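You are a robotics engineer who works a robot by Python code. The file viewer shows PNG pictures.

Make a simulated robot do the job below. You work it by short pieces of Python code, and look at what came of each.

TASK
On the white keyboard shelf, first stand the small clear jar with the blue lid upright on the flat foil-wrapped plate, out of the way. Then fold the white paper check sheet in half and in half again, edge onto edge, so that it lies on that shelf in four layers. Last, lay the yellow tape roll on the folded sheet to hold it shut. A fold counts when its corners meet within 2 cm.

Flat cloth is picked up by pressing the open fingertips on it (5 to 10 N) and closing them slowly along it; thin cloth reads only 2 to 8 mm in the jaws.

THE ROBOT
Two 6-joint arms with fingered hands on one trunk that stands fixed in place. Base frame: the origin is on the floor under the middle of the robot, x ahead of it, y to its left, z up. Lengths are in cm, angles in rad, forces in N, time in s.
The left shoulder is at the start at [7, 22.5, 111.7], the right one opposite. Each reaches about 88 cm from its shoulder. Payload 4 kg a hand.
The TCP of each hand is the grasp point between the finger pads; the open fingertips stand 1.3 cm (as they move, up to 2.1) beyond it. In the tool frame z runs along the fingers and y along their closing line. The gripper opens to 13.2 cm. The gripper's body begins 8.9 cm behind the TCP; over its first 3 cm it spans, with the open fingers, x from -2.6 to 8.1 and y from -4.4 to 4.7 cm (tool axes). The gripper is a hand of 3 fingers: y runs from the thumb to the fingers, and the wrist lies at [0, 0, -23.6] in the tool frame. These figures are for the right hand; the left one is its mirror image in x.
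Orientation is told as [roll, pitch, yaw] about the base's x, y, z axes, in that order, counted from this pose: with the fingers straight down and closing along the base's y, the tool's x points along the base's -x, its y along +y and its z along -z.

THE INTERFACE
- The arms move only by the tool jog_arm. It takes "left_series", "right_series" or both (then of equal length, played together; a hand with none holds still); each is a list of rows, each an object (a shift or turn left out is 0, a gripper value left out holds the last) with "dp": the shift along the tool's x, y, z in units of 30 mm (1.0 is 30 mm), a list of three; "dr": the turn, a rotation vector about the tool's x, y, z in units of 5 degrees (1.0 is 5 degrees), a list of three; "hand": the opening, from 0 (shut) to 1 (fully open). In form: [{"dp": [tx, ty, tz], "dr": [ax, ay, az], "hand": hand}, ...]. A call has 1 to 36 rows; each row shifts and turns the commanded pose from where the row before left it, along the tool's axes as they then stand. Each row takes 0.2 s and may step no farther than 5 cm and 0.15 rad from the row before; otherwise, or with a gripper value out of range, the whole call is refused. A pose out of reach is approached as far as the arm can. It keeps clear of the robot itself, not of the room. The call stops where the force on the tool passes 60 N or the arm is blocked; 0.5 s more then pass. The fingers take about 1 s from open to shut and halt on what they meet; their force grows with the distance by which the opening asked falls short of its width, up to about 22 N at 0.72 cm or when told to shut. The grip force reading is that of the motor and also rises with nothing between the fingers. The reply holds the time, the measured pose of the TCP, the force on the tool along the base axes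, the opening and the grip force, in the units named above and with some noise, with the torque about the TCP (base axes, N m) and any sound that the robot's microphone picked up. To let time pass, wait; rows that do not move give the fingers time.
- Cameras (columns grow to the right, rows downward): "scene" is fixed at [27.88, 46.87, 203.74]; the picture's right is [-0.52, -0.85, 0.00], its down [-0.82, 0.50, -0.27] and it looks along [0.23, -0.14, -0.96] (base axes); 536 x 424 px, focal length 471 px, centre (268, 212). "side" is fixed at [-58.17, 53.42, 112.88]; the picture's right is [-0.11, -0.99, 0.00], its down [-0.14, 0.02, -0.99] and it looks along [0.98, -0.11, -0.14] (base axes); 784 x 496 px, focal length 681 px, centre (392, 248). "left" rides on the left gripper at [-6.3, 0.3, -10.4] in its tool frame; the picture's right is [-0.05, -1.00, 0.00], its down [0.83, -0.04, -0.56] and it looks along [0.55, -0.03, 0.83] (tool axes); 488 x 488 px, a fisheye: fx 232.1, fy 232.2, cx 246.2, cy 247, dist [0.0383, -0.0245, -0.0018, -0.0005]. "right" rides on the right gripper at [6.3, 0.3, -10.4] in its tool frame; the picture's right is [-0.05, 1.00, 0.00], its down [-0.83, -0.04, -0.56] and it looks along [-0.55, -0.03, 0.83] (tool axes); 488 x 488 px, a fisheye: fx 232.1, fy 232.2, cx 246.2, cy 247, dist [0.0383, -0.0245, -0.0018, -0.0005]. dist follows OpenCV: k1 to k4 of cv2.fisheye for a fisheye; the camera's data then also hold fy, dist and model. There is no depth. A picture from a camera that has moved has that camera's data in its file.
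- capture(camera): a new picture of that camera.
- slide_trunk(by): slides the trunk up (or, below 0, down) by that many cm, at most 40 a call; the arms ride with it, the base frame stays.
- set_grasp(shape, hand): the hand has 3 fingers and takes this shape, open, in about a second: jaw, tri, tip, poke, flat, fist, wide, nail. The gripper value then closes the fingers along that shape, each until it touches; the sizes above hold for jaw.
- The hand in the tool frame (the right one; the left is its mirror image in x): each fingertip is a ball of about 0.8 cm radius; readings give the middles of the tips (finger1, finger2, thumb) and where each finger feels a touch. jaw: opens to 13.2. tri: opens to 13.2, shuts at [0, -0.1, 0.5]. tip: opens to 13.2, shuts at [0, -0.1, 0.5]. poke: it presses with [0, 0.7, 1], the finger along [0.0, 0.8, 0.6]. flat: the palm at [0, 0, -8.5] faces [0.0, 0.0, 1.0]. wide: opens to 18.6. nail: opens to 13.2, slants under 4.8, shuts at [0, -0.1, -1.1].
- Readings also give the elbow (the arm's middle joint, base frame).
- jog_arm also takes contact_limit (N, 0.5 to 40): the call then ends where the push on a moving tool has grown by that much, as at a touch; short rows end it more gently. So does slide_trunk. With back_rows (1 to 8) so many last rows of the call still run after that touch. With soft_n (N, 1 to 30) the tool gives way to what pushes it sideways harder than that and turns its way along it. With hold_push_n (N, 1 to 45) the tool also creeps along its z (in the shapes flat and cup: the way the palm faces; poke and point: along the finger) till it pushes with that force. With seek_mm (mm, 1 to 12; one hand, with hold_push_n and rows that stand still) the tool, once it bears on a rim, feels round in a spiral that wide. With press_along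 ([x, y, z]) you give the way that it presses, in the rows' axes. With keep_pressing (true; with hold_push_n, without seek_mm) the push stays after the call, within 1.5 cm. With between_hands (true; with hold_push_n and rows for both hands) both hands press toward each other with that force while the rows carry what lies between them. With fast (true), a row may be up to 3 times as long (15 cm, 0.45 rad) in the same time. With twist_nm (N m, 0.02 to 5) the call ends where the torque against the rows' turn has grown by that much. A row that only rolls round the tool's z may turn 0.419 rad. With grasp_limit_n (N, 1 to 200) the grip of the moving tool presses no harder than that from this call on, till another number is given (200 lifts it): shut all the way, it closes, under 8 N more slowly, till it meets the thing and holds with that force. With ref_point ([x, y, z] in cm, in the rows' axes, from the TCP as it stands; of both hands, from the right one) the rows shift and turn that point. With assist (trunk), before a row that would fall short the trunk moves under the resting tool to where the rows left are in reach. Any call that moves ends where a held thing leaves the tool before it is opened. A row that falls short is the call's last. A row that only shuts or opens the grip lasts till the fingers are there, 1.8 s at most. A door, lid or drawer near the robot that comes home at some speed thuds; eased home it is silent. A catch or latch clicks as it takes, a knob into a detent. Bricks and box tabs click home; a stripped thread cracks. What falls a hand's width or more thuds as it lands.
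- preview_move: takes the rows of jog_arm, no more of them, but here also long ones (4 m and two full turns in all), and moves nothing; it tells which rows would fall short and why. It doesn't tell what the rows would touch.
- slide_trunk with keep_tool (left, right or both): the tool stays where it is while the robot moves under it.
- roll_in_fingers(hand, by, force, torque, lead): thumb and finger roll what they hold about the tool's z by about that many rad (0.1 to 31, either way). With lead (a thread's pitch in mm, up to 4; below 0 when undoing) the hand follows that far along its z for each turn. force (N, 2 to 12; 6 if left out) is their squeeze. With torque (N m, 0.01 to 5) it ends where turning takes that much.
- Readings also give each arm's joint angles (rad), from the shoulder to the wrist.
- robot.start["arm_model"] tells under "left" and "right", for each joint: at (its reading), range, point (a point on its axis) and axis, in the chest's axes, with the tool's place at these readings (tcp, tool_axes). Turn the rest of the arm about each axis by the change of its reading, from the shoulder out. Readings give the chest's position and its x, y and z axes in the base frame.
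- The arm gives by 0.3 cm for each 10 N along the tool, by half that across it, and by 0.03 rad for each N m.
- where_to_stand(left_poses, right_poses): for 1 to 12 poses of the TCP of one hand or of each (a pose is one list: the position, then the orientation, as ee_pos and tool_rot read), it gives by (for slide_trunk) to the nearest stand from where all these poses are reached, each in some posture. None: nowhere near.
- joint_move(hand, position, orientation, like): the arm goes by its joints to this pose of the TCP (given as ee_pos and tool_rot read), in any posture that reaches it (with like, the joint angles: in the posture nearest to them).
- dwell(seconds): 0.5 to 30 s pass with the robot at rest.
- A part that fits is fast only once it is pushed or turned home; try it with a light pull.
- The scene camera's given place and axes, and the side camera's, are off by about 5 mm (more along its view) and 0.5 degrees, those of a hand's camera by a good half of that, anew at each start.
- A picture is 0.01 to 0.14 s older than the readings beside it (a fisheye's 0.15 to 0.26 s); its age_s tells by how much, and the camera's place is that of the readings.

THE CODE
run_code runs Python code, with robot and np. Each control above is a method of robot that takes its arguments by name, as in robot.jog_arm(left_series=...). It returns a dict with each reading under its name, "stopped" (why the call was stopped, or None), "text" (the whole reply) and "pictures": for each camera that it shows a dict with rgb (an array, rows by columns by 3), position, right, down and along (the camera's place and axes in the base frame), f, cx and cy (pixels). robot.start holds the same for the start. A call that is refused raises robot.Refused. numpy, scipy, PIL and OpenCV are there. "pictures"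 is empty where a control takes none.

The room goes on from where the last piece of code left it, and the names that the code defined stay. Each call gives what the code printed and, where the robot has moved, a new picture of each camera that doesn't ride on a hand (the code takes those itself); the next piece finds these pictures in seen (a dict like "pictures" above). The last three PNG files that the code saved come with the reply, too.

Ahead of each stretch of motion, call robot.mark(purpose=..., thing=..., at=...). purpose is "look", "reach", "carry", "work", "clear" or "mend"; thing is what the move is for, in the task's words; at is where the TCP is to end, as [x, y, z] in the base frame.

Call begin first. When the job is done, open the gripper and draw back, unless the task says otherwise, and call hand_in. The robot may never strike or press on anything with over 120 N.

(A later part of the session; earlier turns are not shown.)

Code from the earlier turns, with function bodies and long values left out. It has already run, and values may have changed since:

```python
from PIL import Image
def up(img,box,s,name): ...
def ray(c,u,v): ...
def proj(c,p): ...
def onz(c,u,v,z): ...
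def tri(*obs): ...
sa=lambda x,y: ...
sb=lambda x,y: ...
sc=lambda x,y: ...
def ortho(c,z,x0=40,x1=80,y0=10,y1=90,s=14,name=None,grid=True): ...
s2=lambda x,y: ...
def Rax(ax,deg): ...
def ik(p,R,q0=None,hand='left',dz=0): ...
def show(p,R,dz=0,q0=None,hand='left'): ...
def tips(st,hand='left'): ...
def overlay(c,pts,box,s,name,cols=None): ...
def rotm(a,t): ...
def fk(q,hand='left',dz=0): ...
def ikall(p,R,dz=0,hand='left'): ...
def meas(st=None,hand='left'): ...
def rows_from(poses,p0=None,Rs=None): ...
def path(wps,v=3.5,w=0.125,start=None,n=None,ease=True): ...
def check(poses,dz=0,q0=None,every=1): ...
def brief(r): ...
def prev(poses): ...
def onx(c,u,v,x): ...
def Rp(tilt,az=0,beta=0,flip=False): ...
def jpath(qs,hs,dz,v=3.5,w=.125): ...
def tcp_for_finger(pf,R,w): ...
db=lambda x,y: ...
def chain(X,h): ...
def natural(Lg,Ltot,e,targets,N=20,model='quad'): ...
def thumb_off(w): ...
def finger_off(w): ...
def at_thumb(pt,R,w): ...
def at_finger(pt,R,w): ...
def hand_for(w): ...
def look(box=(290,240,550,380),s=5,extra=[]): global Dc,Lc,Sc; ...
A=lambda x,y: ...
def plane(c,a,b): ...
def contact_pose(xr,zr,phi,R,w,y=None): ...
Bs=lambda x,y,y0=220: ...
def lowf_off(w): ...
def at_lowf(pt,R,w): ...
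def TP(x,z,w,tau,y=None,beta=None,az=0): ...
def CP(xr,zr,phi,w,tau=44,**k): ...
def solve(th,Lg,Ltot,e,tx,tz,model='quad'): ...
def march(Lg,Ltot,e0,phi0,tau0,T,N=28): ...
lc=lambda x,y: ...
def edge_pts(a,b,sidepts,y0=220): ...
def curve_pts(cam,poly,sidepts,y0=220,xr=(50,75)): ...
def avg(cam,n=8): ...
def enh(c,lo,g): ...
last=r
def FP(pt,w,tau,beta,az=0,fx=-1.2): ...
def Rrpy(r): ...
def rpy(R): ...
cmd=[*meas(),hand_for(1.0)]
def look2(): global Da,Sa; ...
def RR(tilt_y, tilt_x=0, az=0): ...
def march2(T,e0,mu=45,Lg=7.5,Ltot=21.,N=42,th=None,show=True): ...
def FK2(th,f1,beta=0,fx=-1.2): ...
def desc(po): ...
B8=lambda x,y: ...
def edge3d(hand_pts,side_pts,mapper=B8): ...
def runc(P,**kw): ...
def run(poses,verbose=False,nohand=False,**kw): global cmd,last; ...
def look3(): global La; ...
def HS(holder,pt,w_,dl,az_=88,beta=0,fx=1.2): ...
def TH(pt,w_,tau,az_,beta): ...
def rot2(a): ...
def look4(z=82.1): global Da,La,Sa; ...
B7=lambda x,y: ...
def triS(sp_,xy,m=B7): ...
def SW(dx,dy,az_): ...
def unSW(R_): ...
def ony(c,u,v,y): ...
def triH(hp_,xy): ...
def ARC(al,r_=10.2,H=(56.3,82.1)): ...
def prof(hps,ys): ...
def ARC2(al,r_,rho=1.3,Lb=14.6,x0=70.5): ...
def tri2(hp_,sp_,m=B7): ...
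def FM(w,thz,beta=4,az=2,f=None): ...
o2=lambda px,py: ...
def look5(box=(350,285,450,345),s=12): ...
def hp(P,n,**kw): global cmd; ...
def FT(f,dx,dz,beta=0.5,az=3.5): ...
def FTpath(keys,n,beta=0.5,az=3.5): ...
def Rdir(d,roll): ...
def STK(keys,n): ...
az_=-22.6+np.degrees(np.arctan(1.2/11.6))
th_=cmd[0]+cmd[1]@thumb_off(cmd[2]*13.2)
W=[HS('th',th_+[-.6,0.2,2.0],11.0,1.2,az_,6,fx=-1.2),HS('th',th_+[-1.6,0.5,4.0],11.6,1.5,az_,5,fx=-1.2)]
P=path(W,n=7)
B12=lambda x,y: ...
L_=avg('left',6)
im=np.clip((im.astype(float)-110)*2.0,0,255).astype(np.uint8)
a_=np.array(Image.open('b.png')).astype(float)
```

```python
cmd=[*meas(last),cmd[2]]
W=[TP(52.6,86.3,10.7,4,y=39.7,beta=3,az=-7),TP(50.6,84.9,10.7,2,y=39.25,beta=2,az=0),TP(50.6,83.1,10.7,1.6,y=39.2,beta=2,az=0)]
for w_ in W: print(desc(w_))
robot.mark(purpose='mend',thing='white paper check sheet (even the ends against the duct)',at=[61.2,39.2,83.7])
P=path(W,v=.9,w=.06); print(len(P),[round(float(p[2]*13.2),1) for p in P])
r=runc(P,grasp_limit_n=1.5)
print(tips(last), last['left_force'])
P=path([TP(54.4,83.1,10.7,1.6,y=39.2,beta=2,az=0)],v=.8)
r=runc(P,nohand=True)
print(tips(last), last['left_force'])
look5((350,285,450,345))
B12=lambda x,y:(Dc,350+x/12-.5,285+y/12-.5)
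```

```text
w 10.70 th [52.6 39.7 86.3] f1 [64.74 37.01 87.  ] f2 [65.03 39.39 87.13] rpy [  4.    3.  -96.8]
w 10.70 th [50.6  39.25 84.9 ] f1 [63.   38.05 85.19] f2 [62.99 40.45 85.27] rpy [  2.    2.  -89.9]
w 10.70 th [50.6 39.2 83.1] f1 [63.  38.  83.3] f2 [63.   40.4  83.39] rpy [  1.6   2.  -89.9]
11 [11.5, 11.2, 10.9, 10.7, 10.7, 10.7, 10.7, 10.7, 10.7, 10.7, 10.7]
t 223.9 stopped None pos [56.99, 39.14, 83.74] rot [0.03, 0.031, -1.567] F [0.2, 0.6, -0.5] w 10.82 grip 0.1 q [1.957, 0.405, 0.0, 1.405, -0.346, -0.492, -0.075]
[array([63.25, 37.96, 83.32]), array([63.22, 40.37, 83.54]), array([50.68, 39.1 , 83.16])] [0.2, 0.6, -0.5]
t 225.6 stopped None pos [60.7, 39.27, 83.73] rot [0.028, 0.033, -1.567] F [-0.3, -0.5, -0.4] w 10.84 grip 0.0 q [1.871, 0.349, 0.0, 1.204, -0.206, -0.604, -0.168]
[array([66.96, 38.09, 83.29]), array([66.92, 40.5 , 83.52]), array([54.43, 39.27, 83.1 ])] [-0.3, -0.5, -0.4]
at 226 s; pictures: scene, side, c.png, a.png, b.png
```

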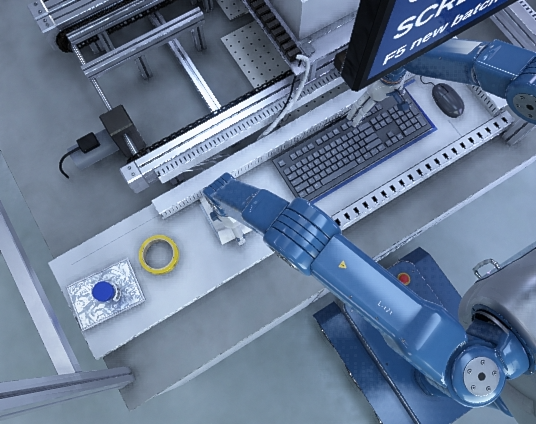

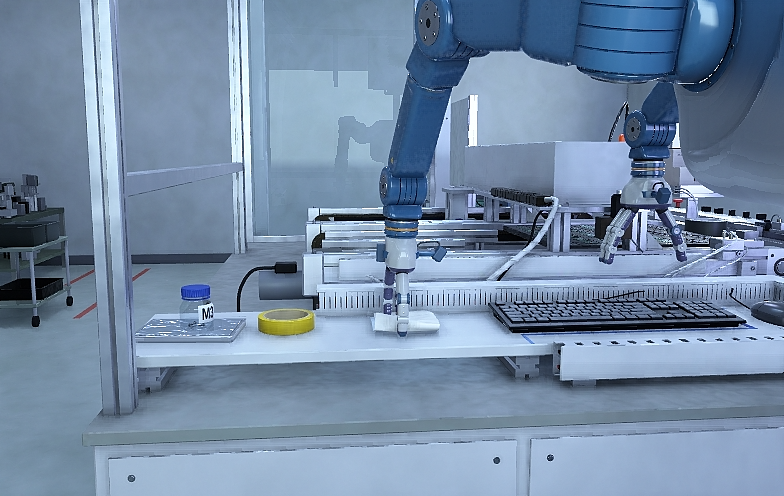

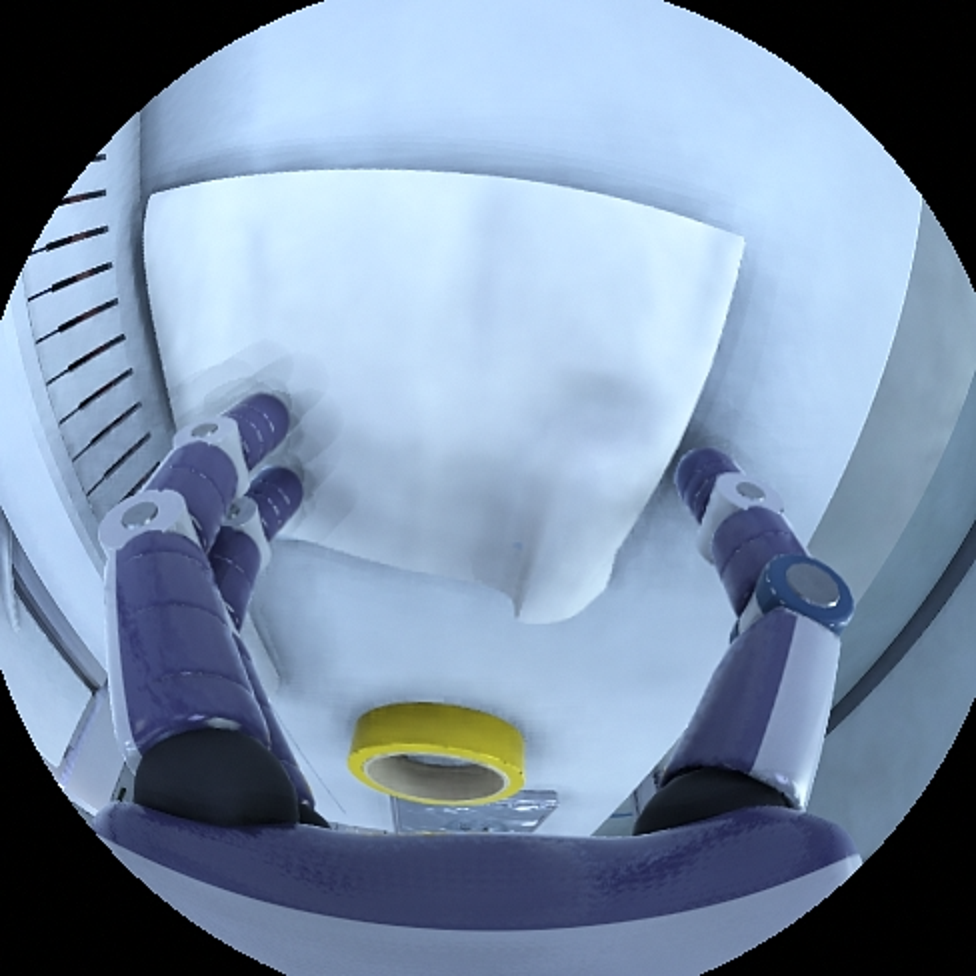

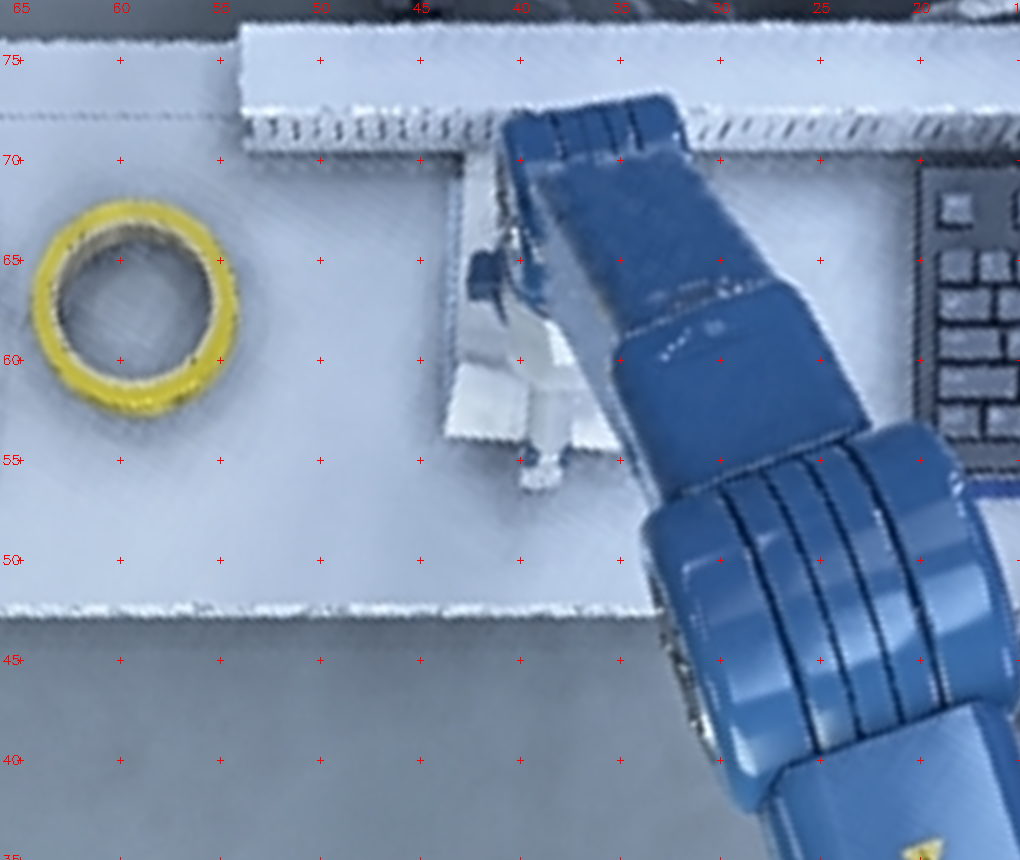

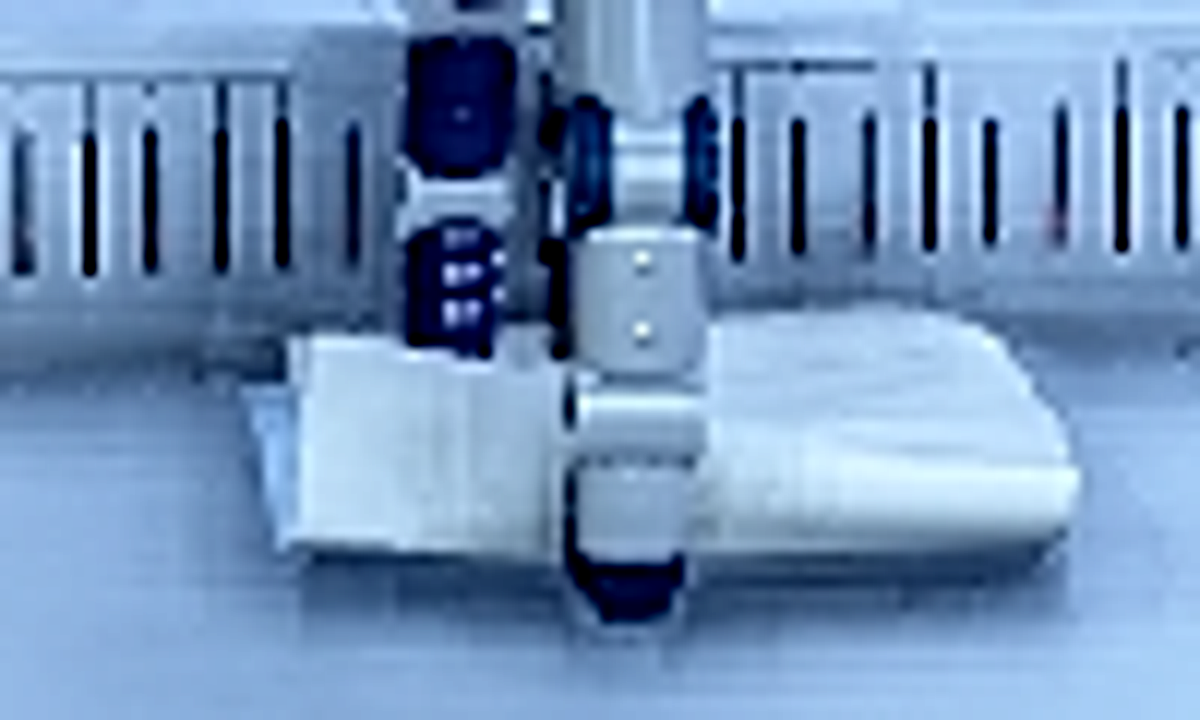

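```python
print('base far left', onz(*B12(243,388),81.75)+[0,.2,.3],'fold left',triS((297,545),o2(446,435),B12),'flap right',onz(*lc(150,194),82.4))
P=path([TP(56.2,83.1,10.7,2.0,y=39.2,beta=2,az=0)],n=6)
r=runc(P,nohand=True)
print(tips(last), last['left_force'],last['left_fingertips'])
look5((350,285,450,345))
```

```text
base far left [69.18 43.34 82.05] fold left (array([56.27, 43.72, 82.87]), np.float64(0.11)) flap right [70.6  31.31 82.4 ]
t 227.1 stopped None pos [62.56, 39.31, 83.87] rot [0.028, 0.033, -1.567] F [-0.6, -0.1, -0.4] w 10.84 grip 0.0 q [1.824, 0.328, 0.0, 1.091, -0.157, -0.67, -0.197]
[array([68.82, 38.13, 83.43]), array([68.78, 40.54, 83.66]), array([56.29, 39.31, 83.24])] [-0.6, -0.1, -0.4] [[-1.22, 6.24, 0.57], [1.2, 6.22, 0.42], [0.0, -6.29, 0.45]]
at 227 s; pictures: scene, side, c.png, a.png, b.png
```

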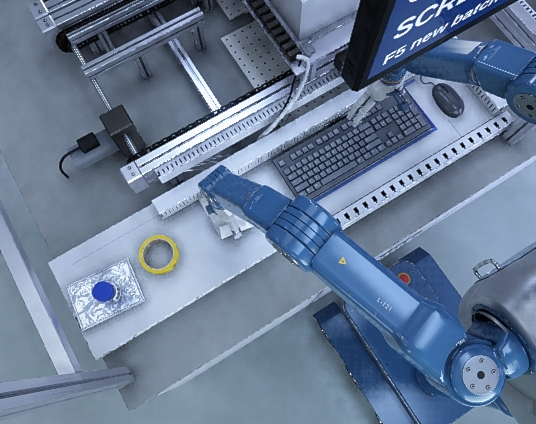

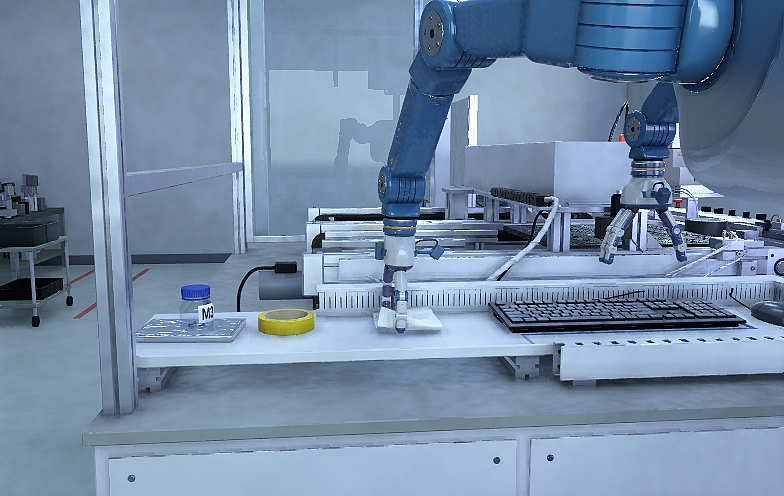

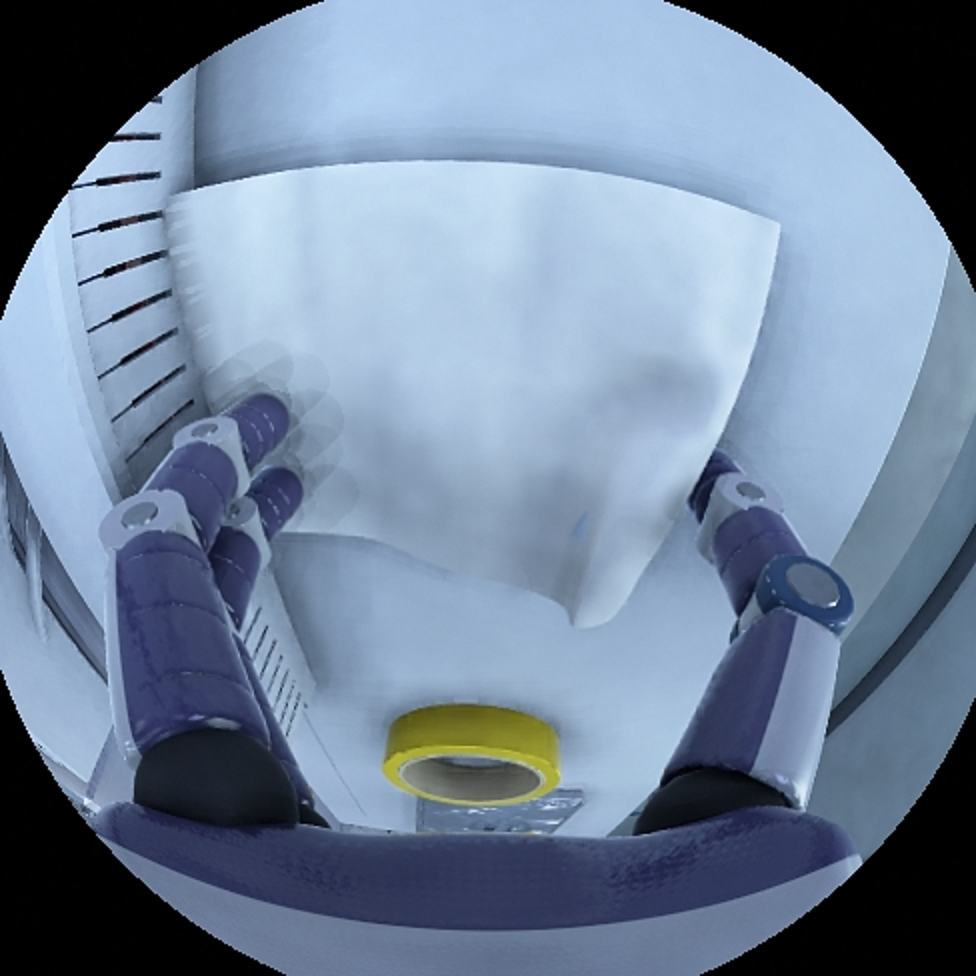

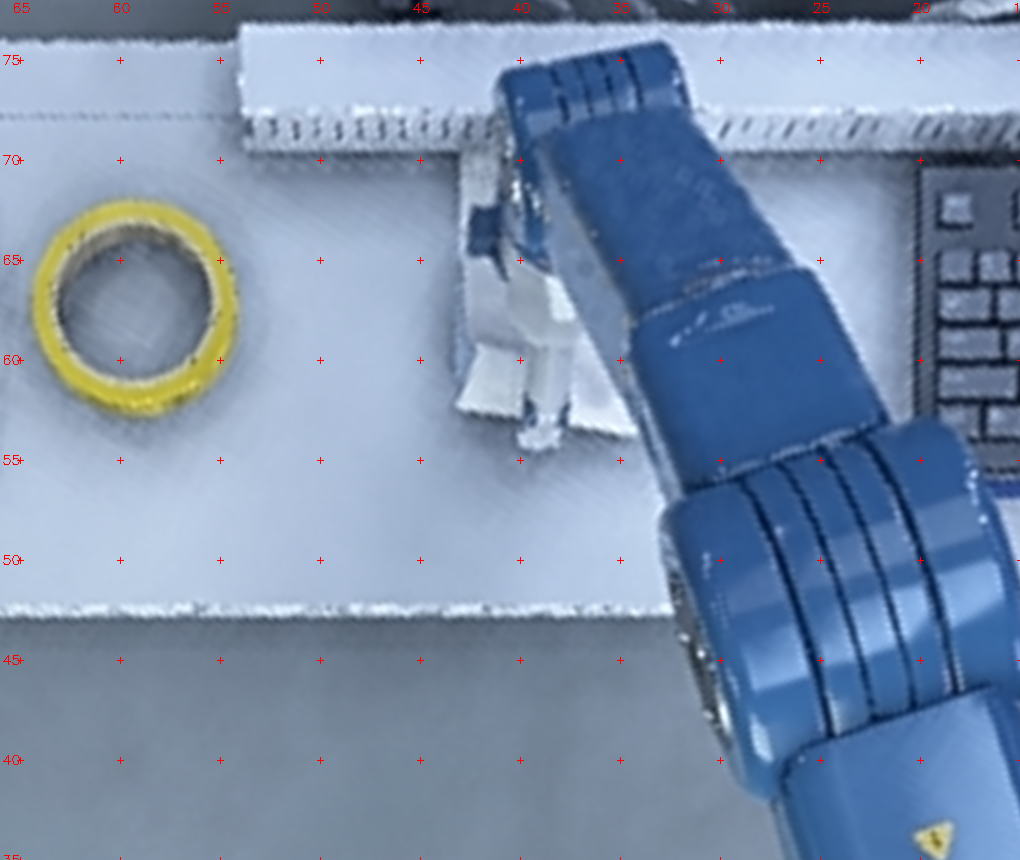

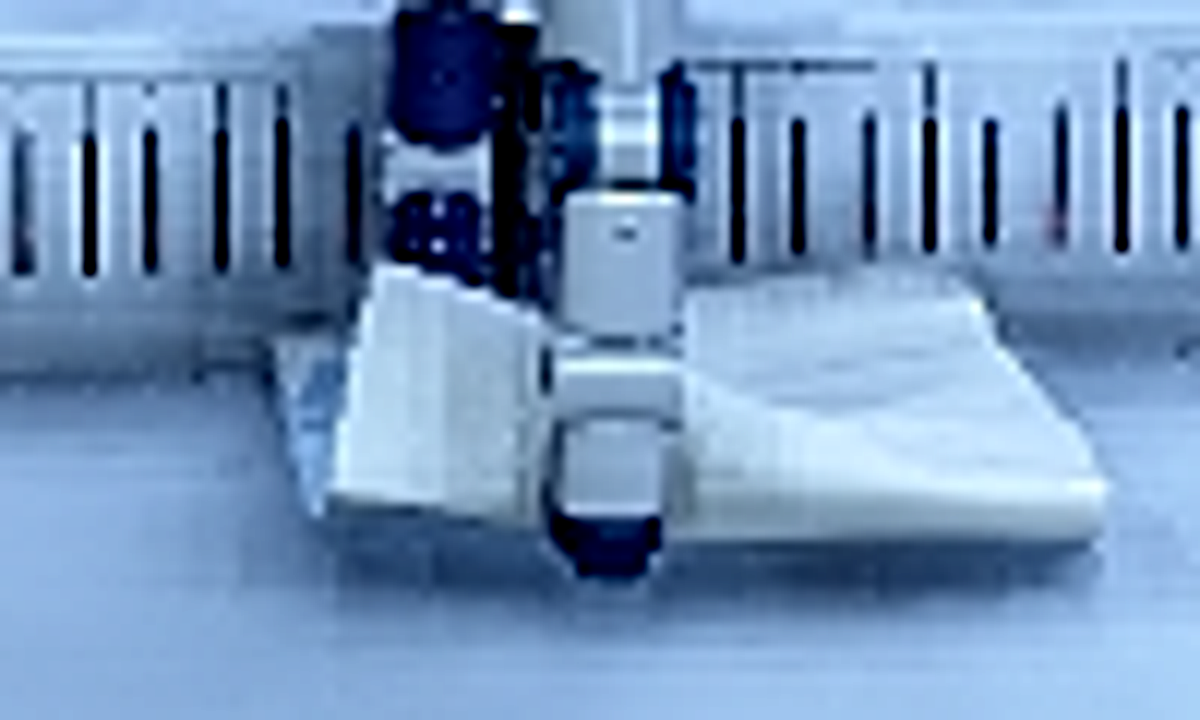

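```python
print('flap far right',tri2((167,198),(975,295),B12))
print('flap far left',triS((272,338),o2(459,147),B12))
print('fold right',tri2((780,224),(1105,487),B12))
print('fold left',triS((332,495),o2(457,406),B12),tri2((622,612),(332,495),B12))
print('peak left',triS((376,266),o2(478,345),B12),tri2((575,627),(376,266),B12))
L_=avg('left',6)
im=np.array(Image.fromarray(L_['rgb']).crop((70,70,400,330)).resize((1320,1040),Image.BICUBIC)).astype(float)
Image.fromarray(np.clip((im-130)*2.2,0,255).astype(np.uint8)).save('c.png')
im=ortho(avg('scene',8),82.1,53,73,30,48,50); im=np.clip((im.astype(float)-90)*1.8,0,255).astype(np.uint8); Image.fromarray(im).save('a.png')
overlay(avg('side',8),[],(364,298,450,338),15,'b.png'); a_=np.array(Image.open('b.png')).astype(float); Image.fromarray(np.clip((a_-110)*2,0,255).astype(np.uint8)).save('b.png')
```

```text
flap far right (array([71.35, 31.59, 82.8 ]), np.float64(0.46))
flap far left (array([70.71, 43.07, 82.5 ]), np.float64(0.32))
fold right (array([56.07, 31.83, 83.43]), np.float64(0.0))
fold left (array([57.62, 43.19, 83.25]), np.float64(0.2)) (array([57.82, 43.92, 84.2 ]), np.float64(1.34))
peak left (array([59.86, 42.26, 86.13]), np.float64(0.15)) (array([59.92, 42.21, 86.23]), np.float64(0.15))
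at 227 s; pictures: c.png, a.png, b.png
```

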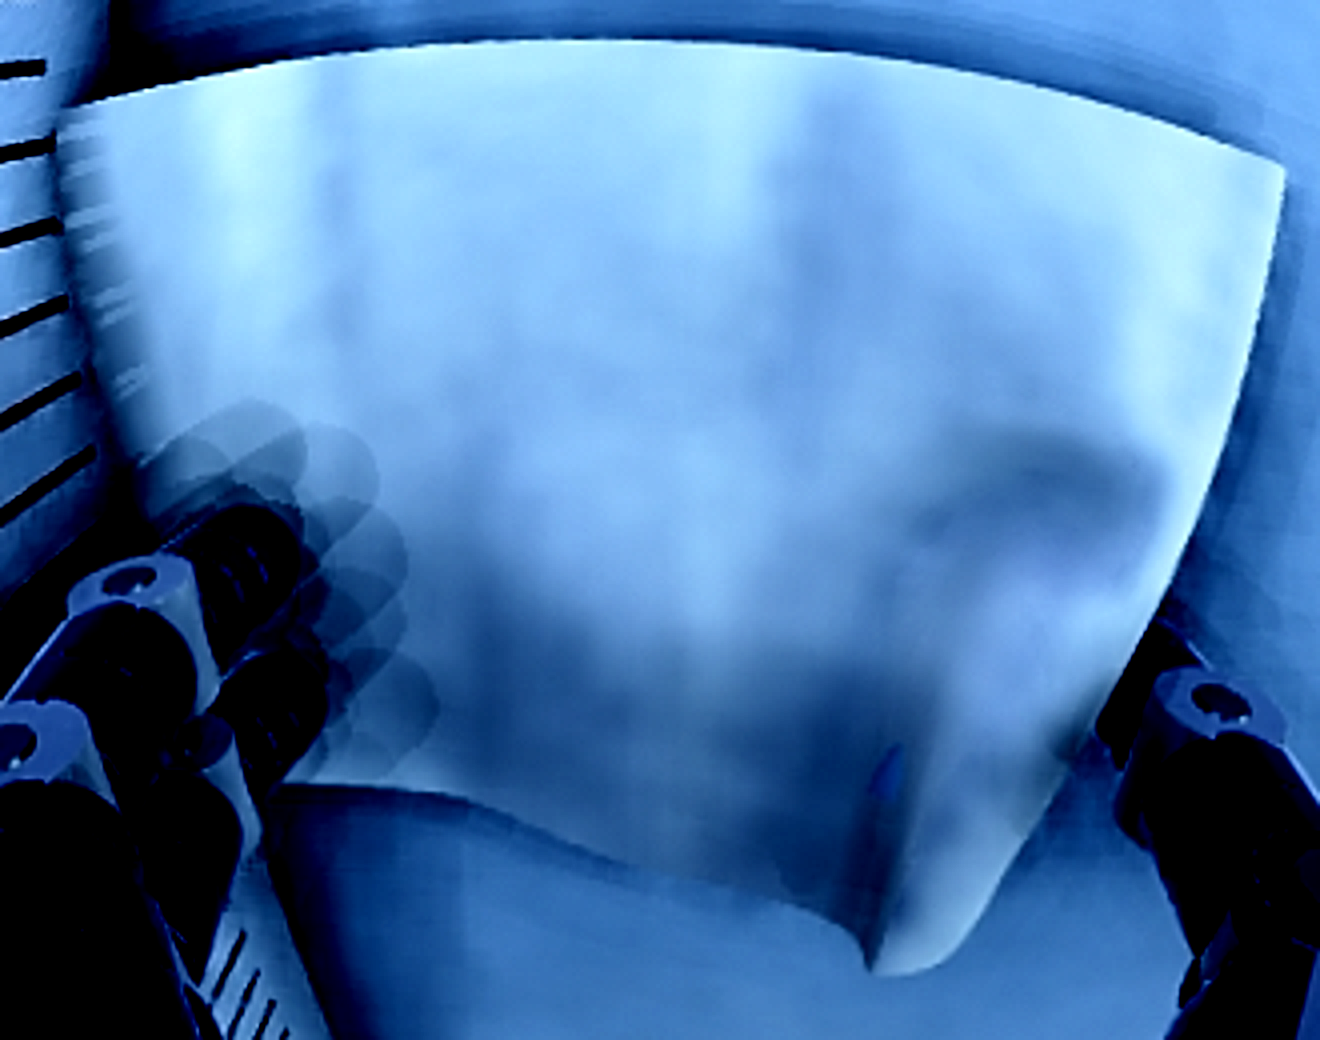

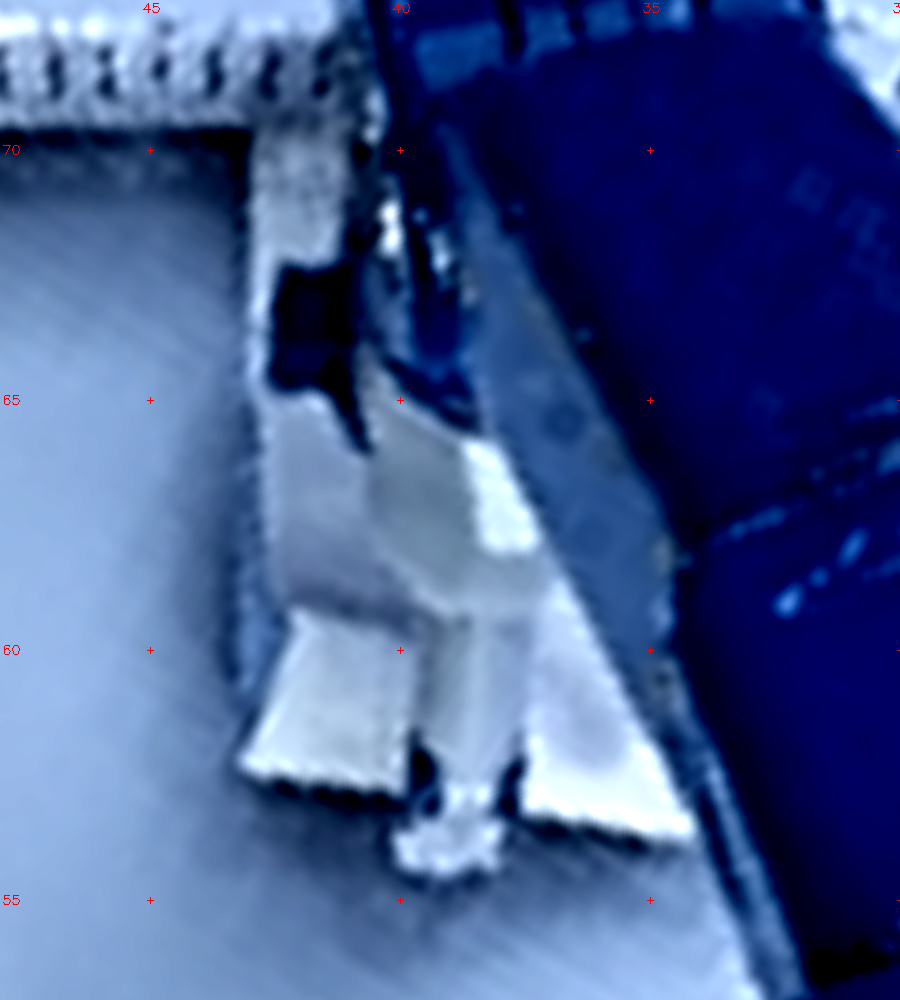

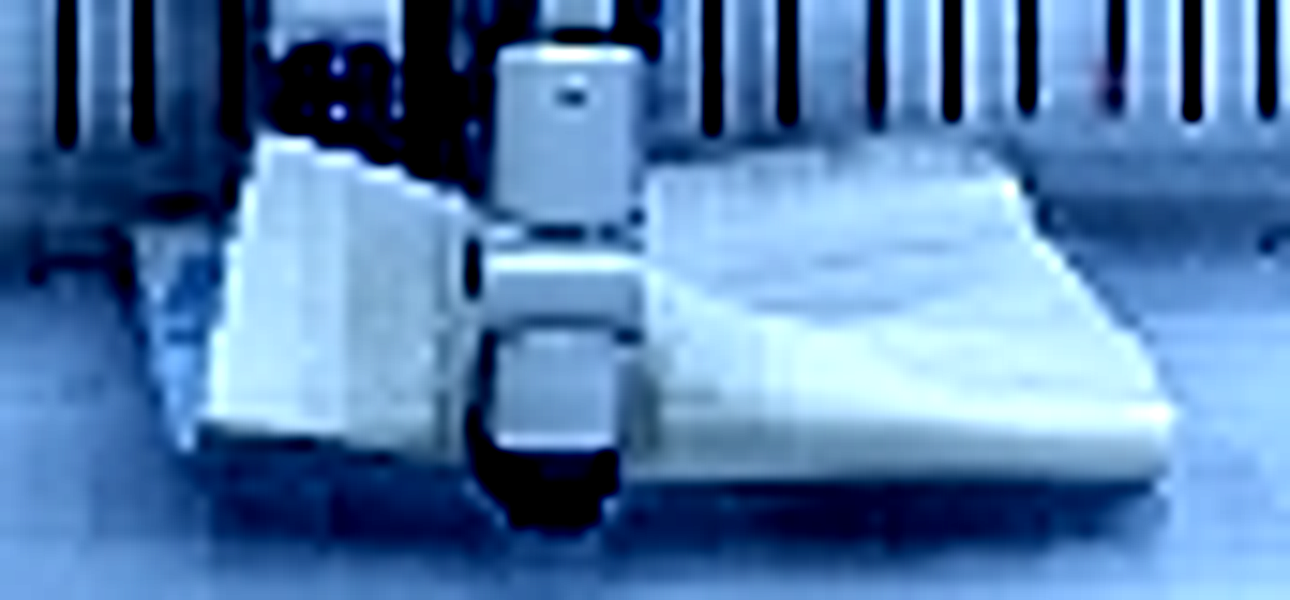

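```python
print(desc(cmd))
p1=FT((68.55,39.2,82.84),12.39,.3,beta=.3,az=0); p1=(p1[0],p1[1],cmd[2]); print(desc(p1))
r=runc(path([p1],n=3),nohand=True)
print(tips(last), last['left_force'],last['left_moment'])
keys=[(0,68.55,39.2,82.84,12.4,.3),(2,67.9,39.1,82.84,12.9,.5),(6,65.2,38.5,82.84,13.4,1.7),(10,63.3,38.0,82.84,13.0,3.6)]
P=FTpath(keys,10,beta=.3,az=0); print([round(float(p[2]*13.2),1) for p in P])
r=hp(P,9,grasp_limit_n=1.5)
print(tips(last), last['left_force'],last['left_moment'])
look5((360,285,460,350))
B12=lambda x,y:(Dc,360+x/12-.5,285+y/12-.5)
```

```text
w 10.70 th [56.2 39.2 83.1] f1 [68.6  38.   83.39] f2 [68.59 40.4  83.47] rpy [  2.    2.  -89.9]
w 10.70 th [56.16 39.2  83.14] f1 [68.55 38.   82.83] f2 [68.55 40.4  82.85] rpy [ -0.9   0.3 -90. ]
t 228.0 stopped None pos [62.45, 39.2, 83.53] rot [-0.019, 0.01, -1.57] F [-0.5, -0.3, 1.5] w 10.84 grip 0.0 q [1.784, 0.325, 0.0, 1.009, -0.112, -0.763, -0.236]
[array([68.68, 37.99, 82.83]), array([68.66, 40.41, 83.  ]), array([56.15, 39.2 , 83.2 ])] [-0.5, -0.3, 1.5] [0.0, -0.03, 0.03]
[11.0, 11.2, 11.4, 11.6, 11.7, 11.8, 11.8, 11.8, 11.8, 11.8]
t 230.5 stopped None pos [58.71, 38.29, 84.8] rot [-0.205, 0.012, -1.569] F [1.7, -0.5, 8.4] w 11.8 grip 0.1 q [1.789, 0.305, 0.0, 0.998, -0.159, -0.963, -0.185]
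[array([65.17, 37.1 , 82.86]), array([64.96, 39.53, 82.87]), array([51.91, 38.21, 85.75])] [1.7, -0.5, 8.4] [-0.06, -0.65, 0.03]
at 230 s; pictures: scene, side, c.png, a.png, b.png
```

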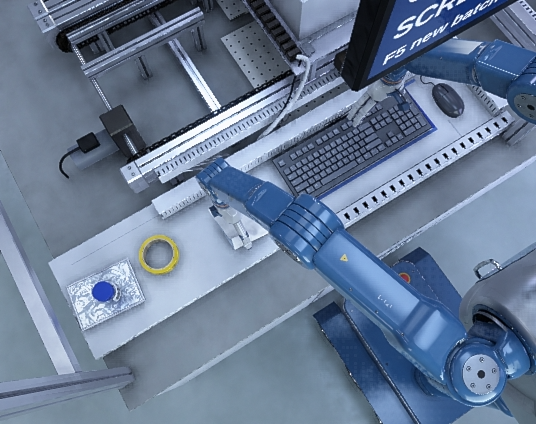

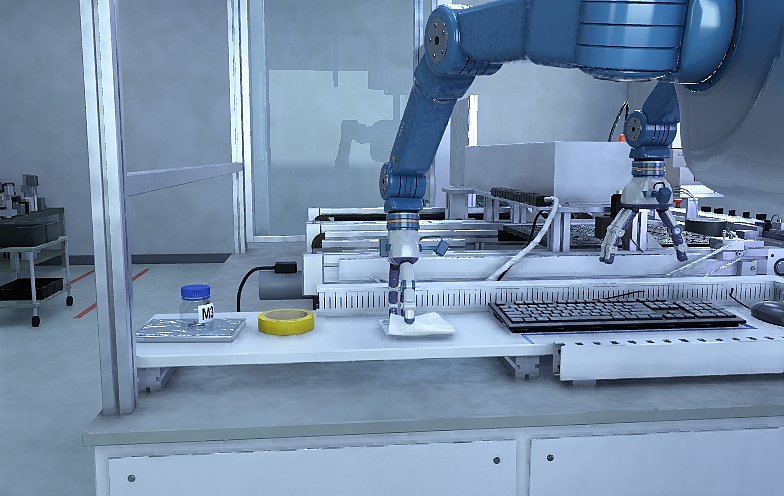

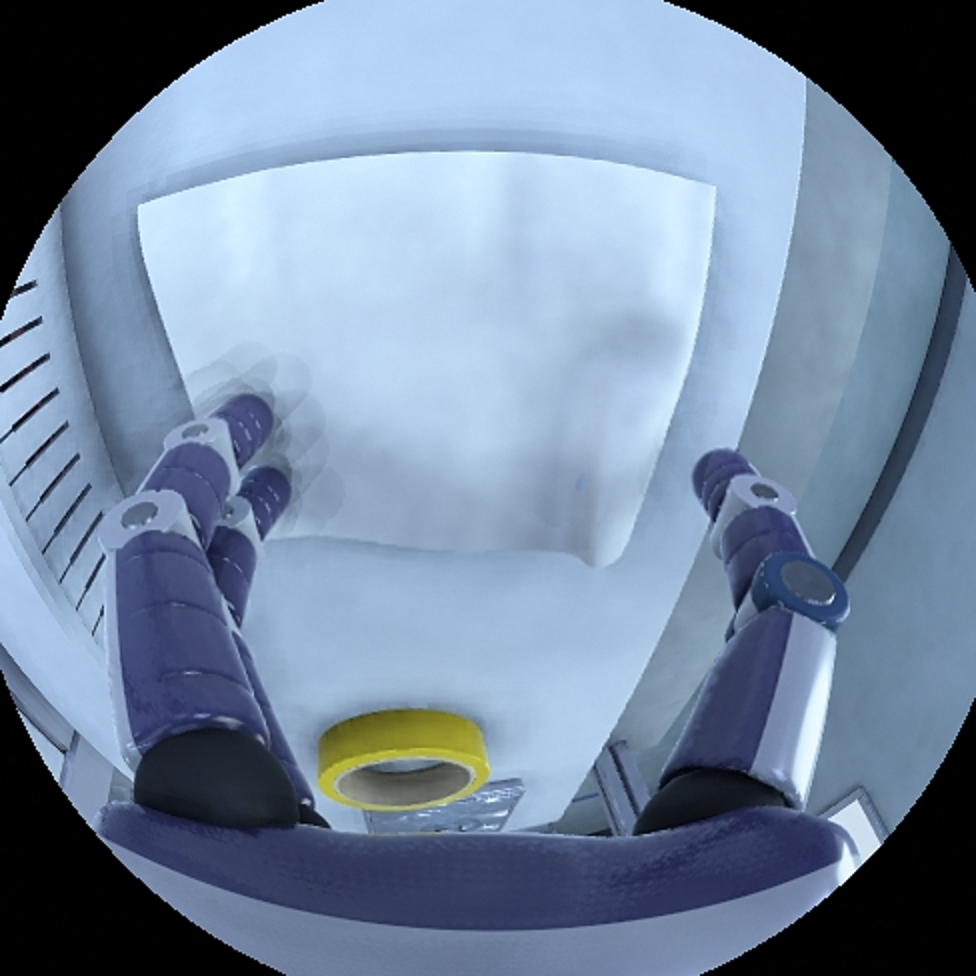

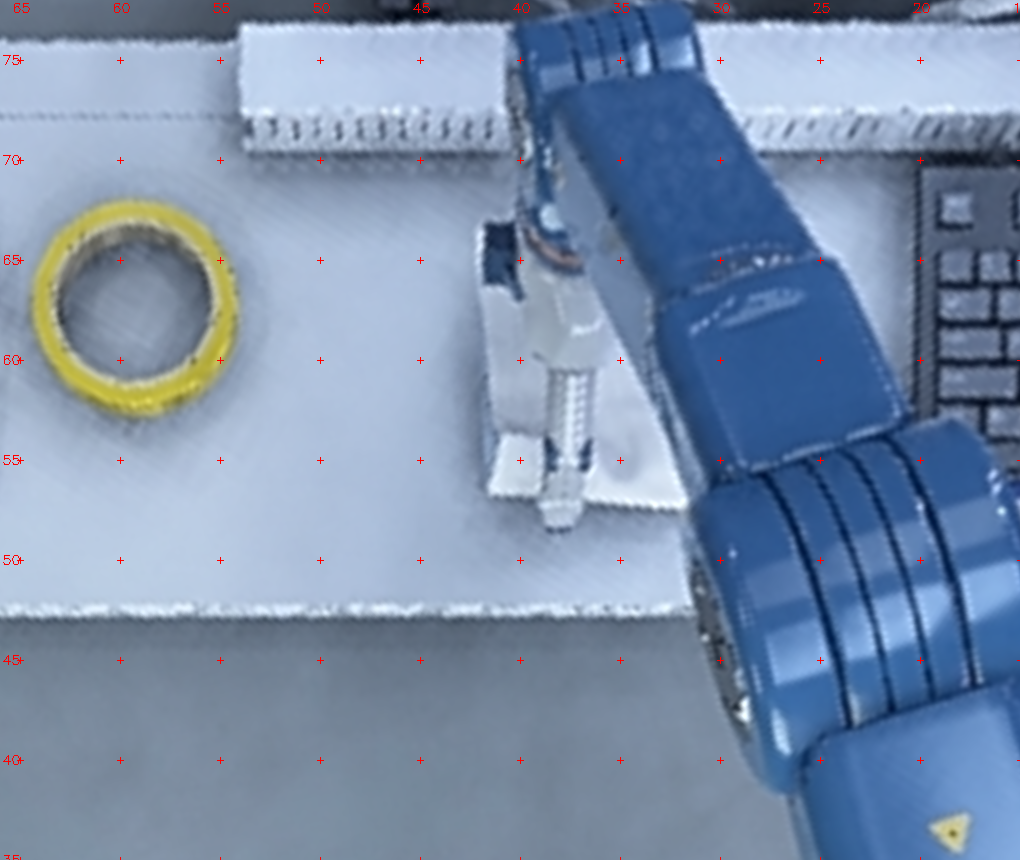

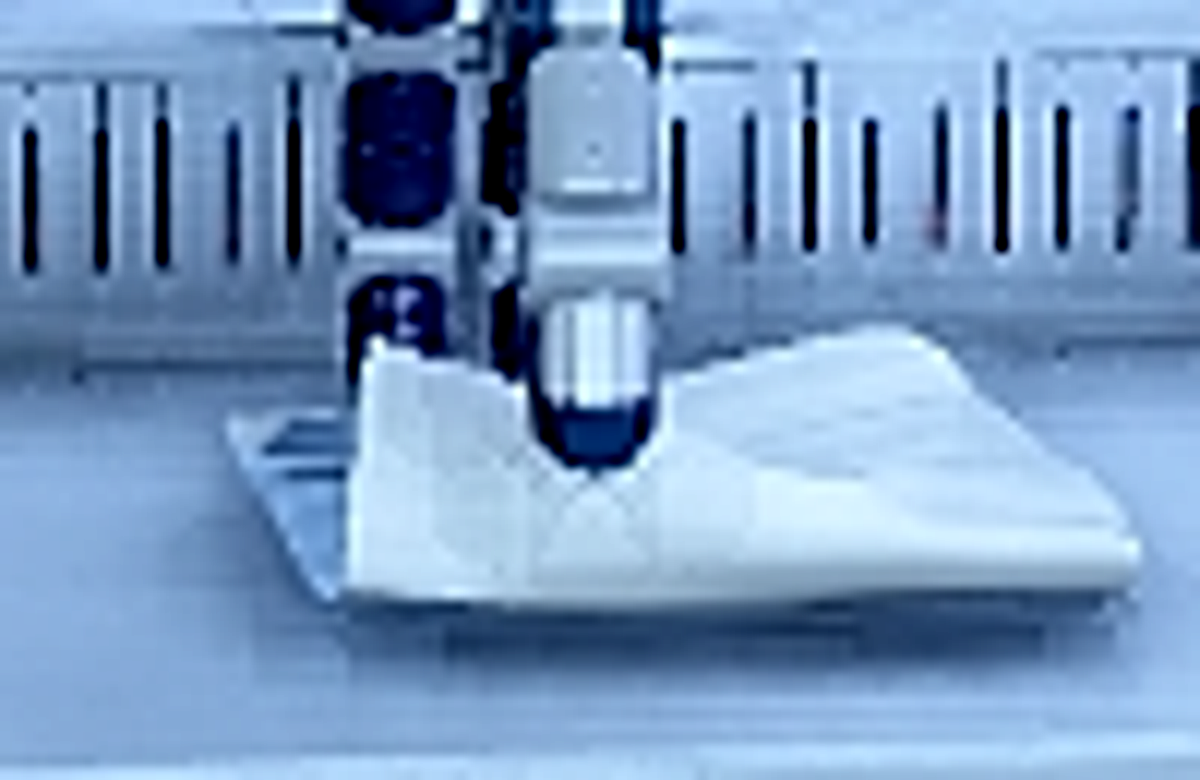

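```python
print(desc(cmd))
print('flap far right',tri2((138,206),(925,337),B12))
print('flap far left',onz(*B12(227,415),82.0)+[0,.2,.3])
print('fold right',tri2((716,186),(1140,548),B12))
print('fold left',triS((346,592),o2(488,494),B12))
print('peak left',triS((372,345),o2(501,433),B12),tri2((597,568),(372,345),B12))
print([ (onx(*B12(*p),55.2)+[0,.2,.3]).round(1) for p in [(450,355),(520,380),(660,420),(760,470)]])
zf=(cmd[0]+cmd[1]@np.array([0,cmd[2]*13.2/2+.78,.48]))[2]; print(zf)
keys=[(0,63.3,38,zf,13.0,3.6),(4,62.7,37.8,zf,11.2,3.9),(8,62.0,37.5,zf+.05,9.2,3.8),(13,61.6,37.3,zf+.1,6.9,3.0)]
P=FTpath(keys,13,beta=.3,az=0); print([round(float(p[2]*13.2),1) for p in P])
rp=robot.preview_move(left_series=rows_from(P)); print(rp['text']); print(desc(P[-1]))
```

```text
w 11.79 th [50.3 38.  86.2] f1 [63.3 36.8 82.6] f2 [63.3  39.2  82.61] rpy [-15.1   0.3 -90.1]
flap far right (array([67.54, 30.92, 82.95]), np.float64(0.27))
flap far left [66.21 41.96 82.3 ]
fold right (array([52.46, 30.24, 83.43]), np.float64(0.05))
fold left (array([53.34, 41.64, 82.89]), np.float64(0.15))
peak left (array([55.67, 41.14, 85.89]), np.float64(0.28)) (array([55.5 , 41.04, 86.08]), np.float64(0.22))
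[array([55.2, 39.8, 85.8]), array([55.2, 38.8, 85.4]), array([55.2, 36.7, 84.8]), array([55.2, 35.3, 84. ])]
82.60294203677634
[11.4, 11.0, 10.6, 10.2, 9.7, 9.2, 8.7, 8.3, 7.8, 7.3, 6.8, 6.3, 5.8]
left hand would fall short: row 12 (row 12: the arm is stretched; short by 0.4 cm and 0.0 rad; the last pose is in reach with the trunk moved by -5.0 cm; with assist the robot looks for a place from which the rows are in reach)
left fingertips at the last pose, as now bent (base frame): [[64.3, 36.1, 80.4], [64.1, 38.5, 80.4], [51.9, 37.3, 85.7]]
w 5.82 th [54.7 37.3 85.7] f1 [61.6 36.1 82.7] f2 [61.6  38.5  82.71] rpy [-22.7   0.3 -90.1]
at 230 s; pictures: scene, side
```

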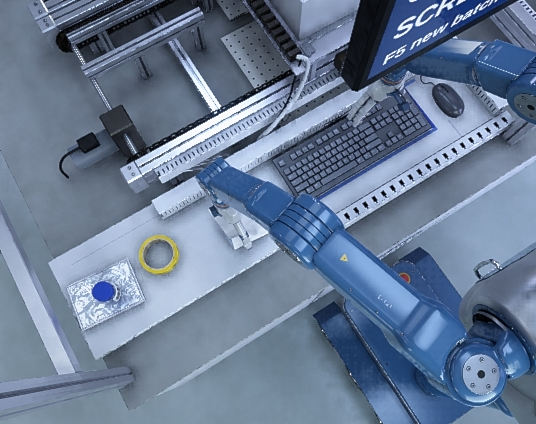

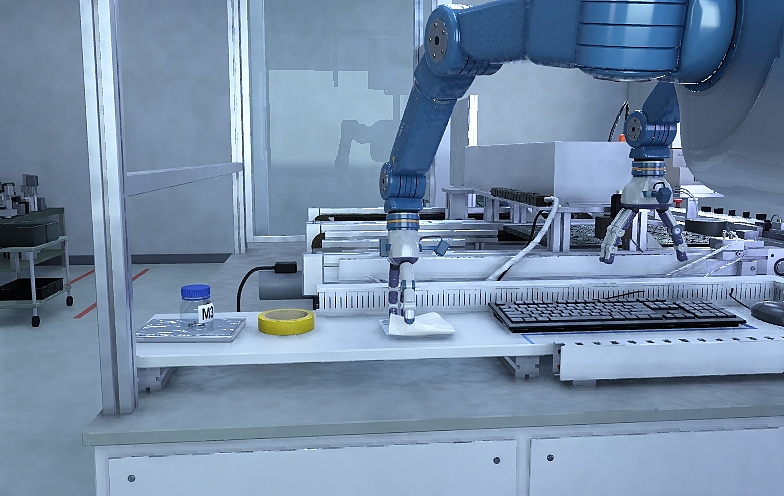

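```python
keys=[(0,63.3,38,zf,13.0,3.6),(4,62.4,37.8,zf+.05,11.2,4.2),(8,61.4,37.5,zf+.15,9.1,4.05),(13,60.9,37.3,zf+.25,6.7,2.9)]
P=FTpath(keys,13,beta=.3,az=0)
rp=robot.preview_move(left_series=rows_from(P)); print(rp['text'])
if 'fall short' not in rp['text']:
    r=hp(P,8,grasp_limit_n=1.5)
    print(tips(last), last['left_force'],last['left_moment'],desc(cmd))
    look5((365,290,465,355))
B12=lambda x,y:(Dc,365+x/12-.5,290+y/12-.5)
```

```text
every row is in reach
left fingertips at the last pose, as now bent (base frame): [[63.8, 36.1, 80.5], [63.5, 38.5, 80.5], [51.3, 37.3, 85.8]]
t 232.8 stopped None pos [58.16, 37.57, 85.18] rot [-0.393, 0.007, -1.571] F [1.1, 0.5, 7.1] w 7.88 grip 0.0 q [1.604, 0.257, 0.0, 0.637, -0.108, -1.328, -0.208]
[array([62.27, 36.34, 82.88]), array([62.25, 38.81, 83.01]), array([53.4 , 37.54, 86.78])] [1.1, 0.5, 7.1] [-0.05, -0.33, 0.01] w 5.60 th [54.2  37.3  86.26] f1 [60.9  36.1  83.35] f2 [60.9  38.5  83.37] rpy [-22.6   0.3 -90.1]
at 233 s; pictures: scene, side, c.png, a.png, b.png
```

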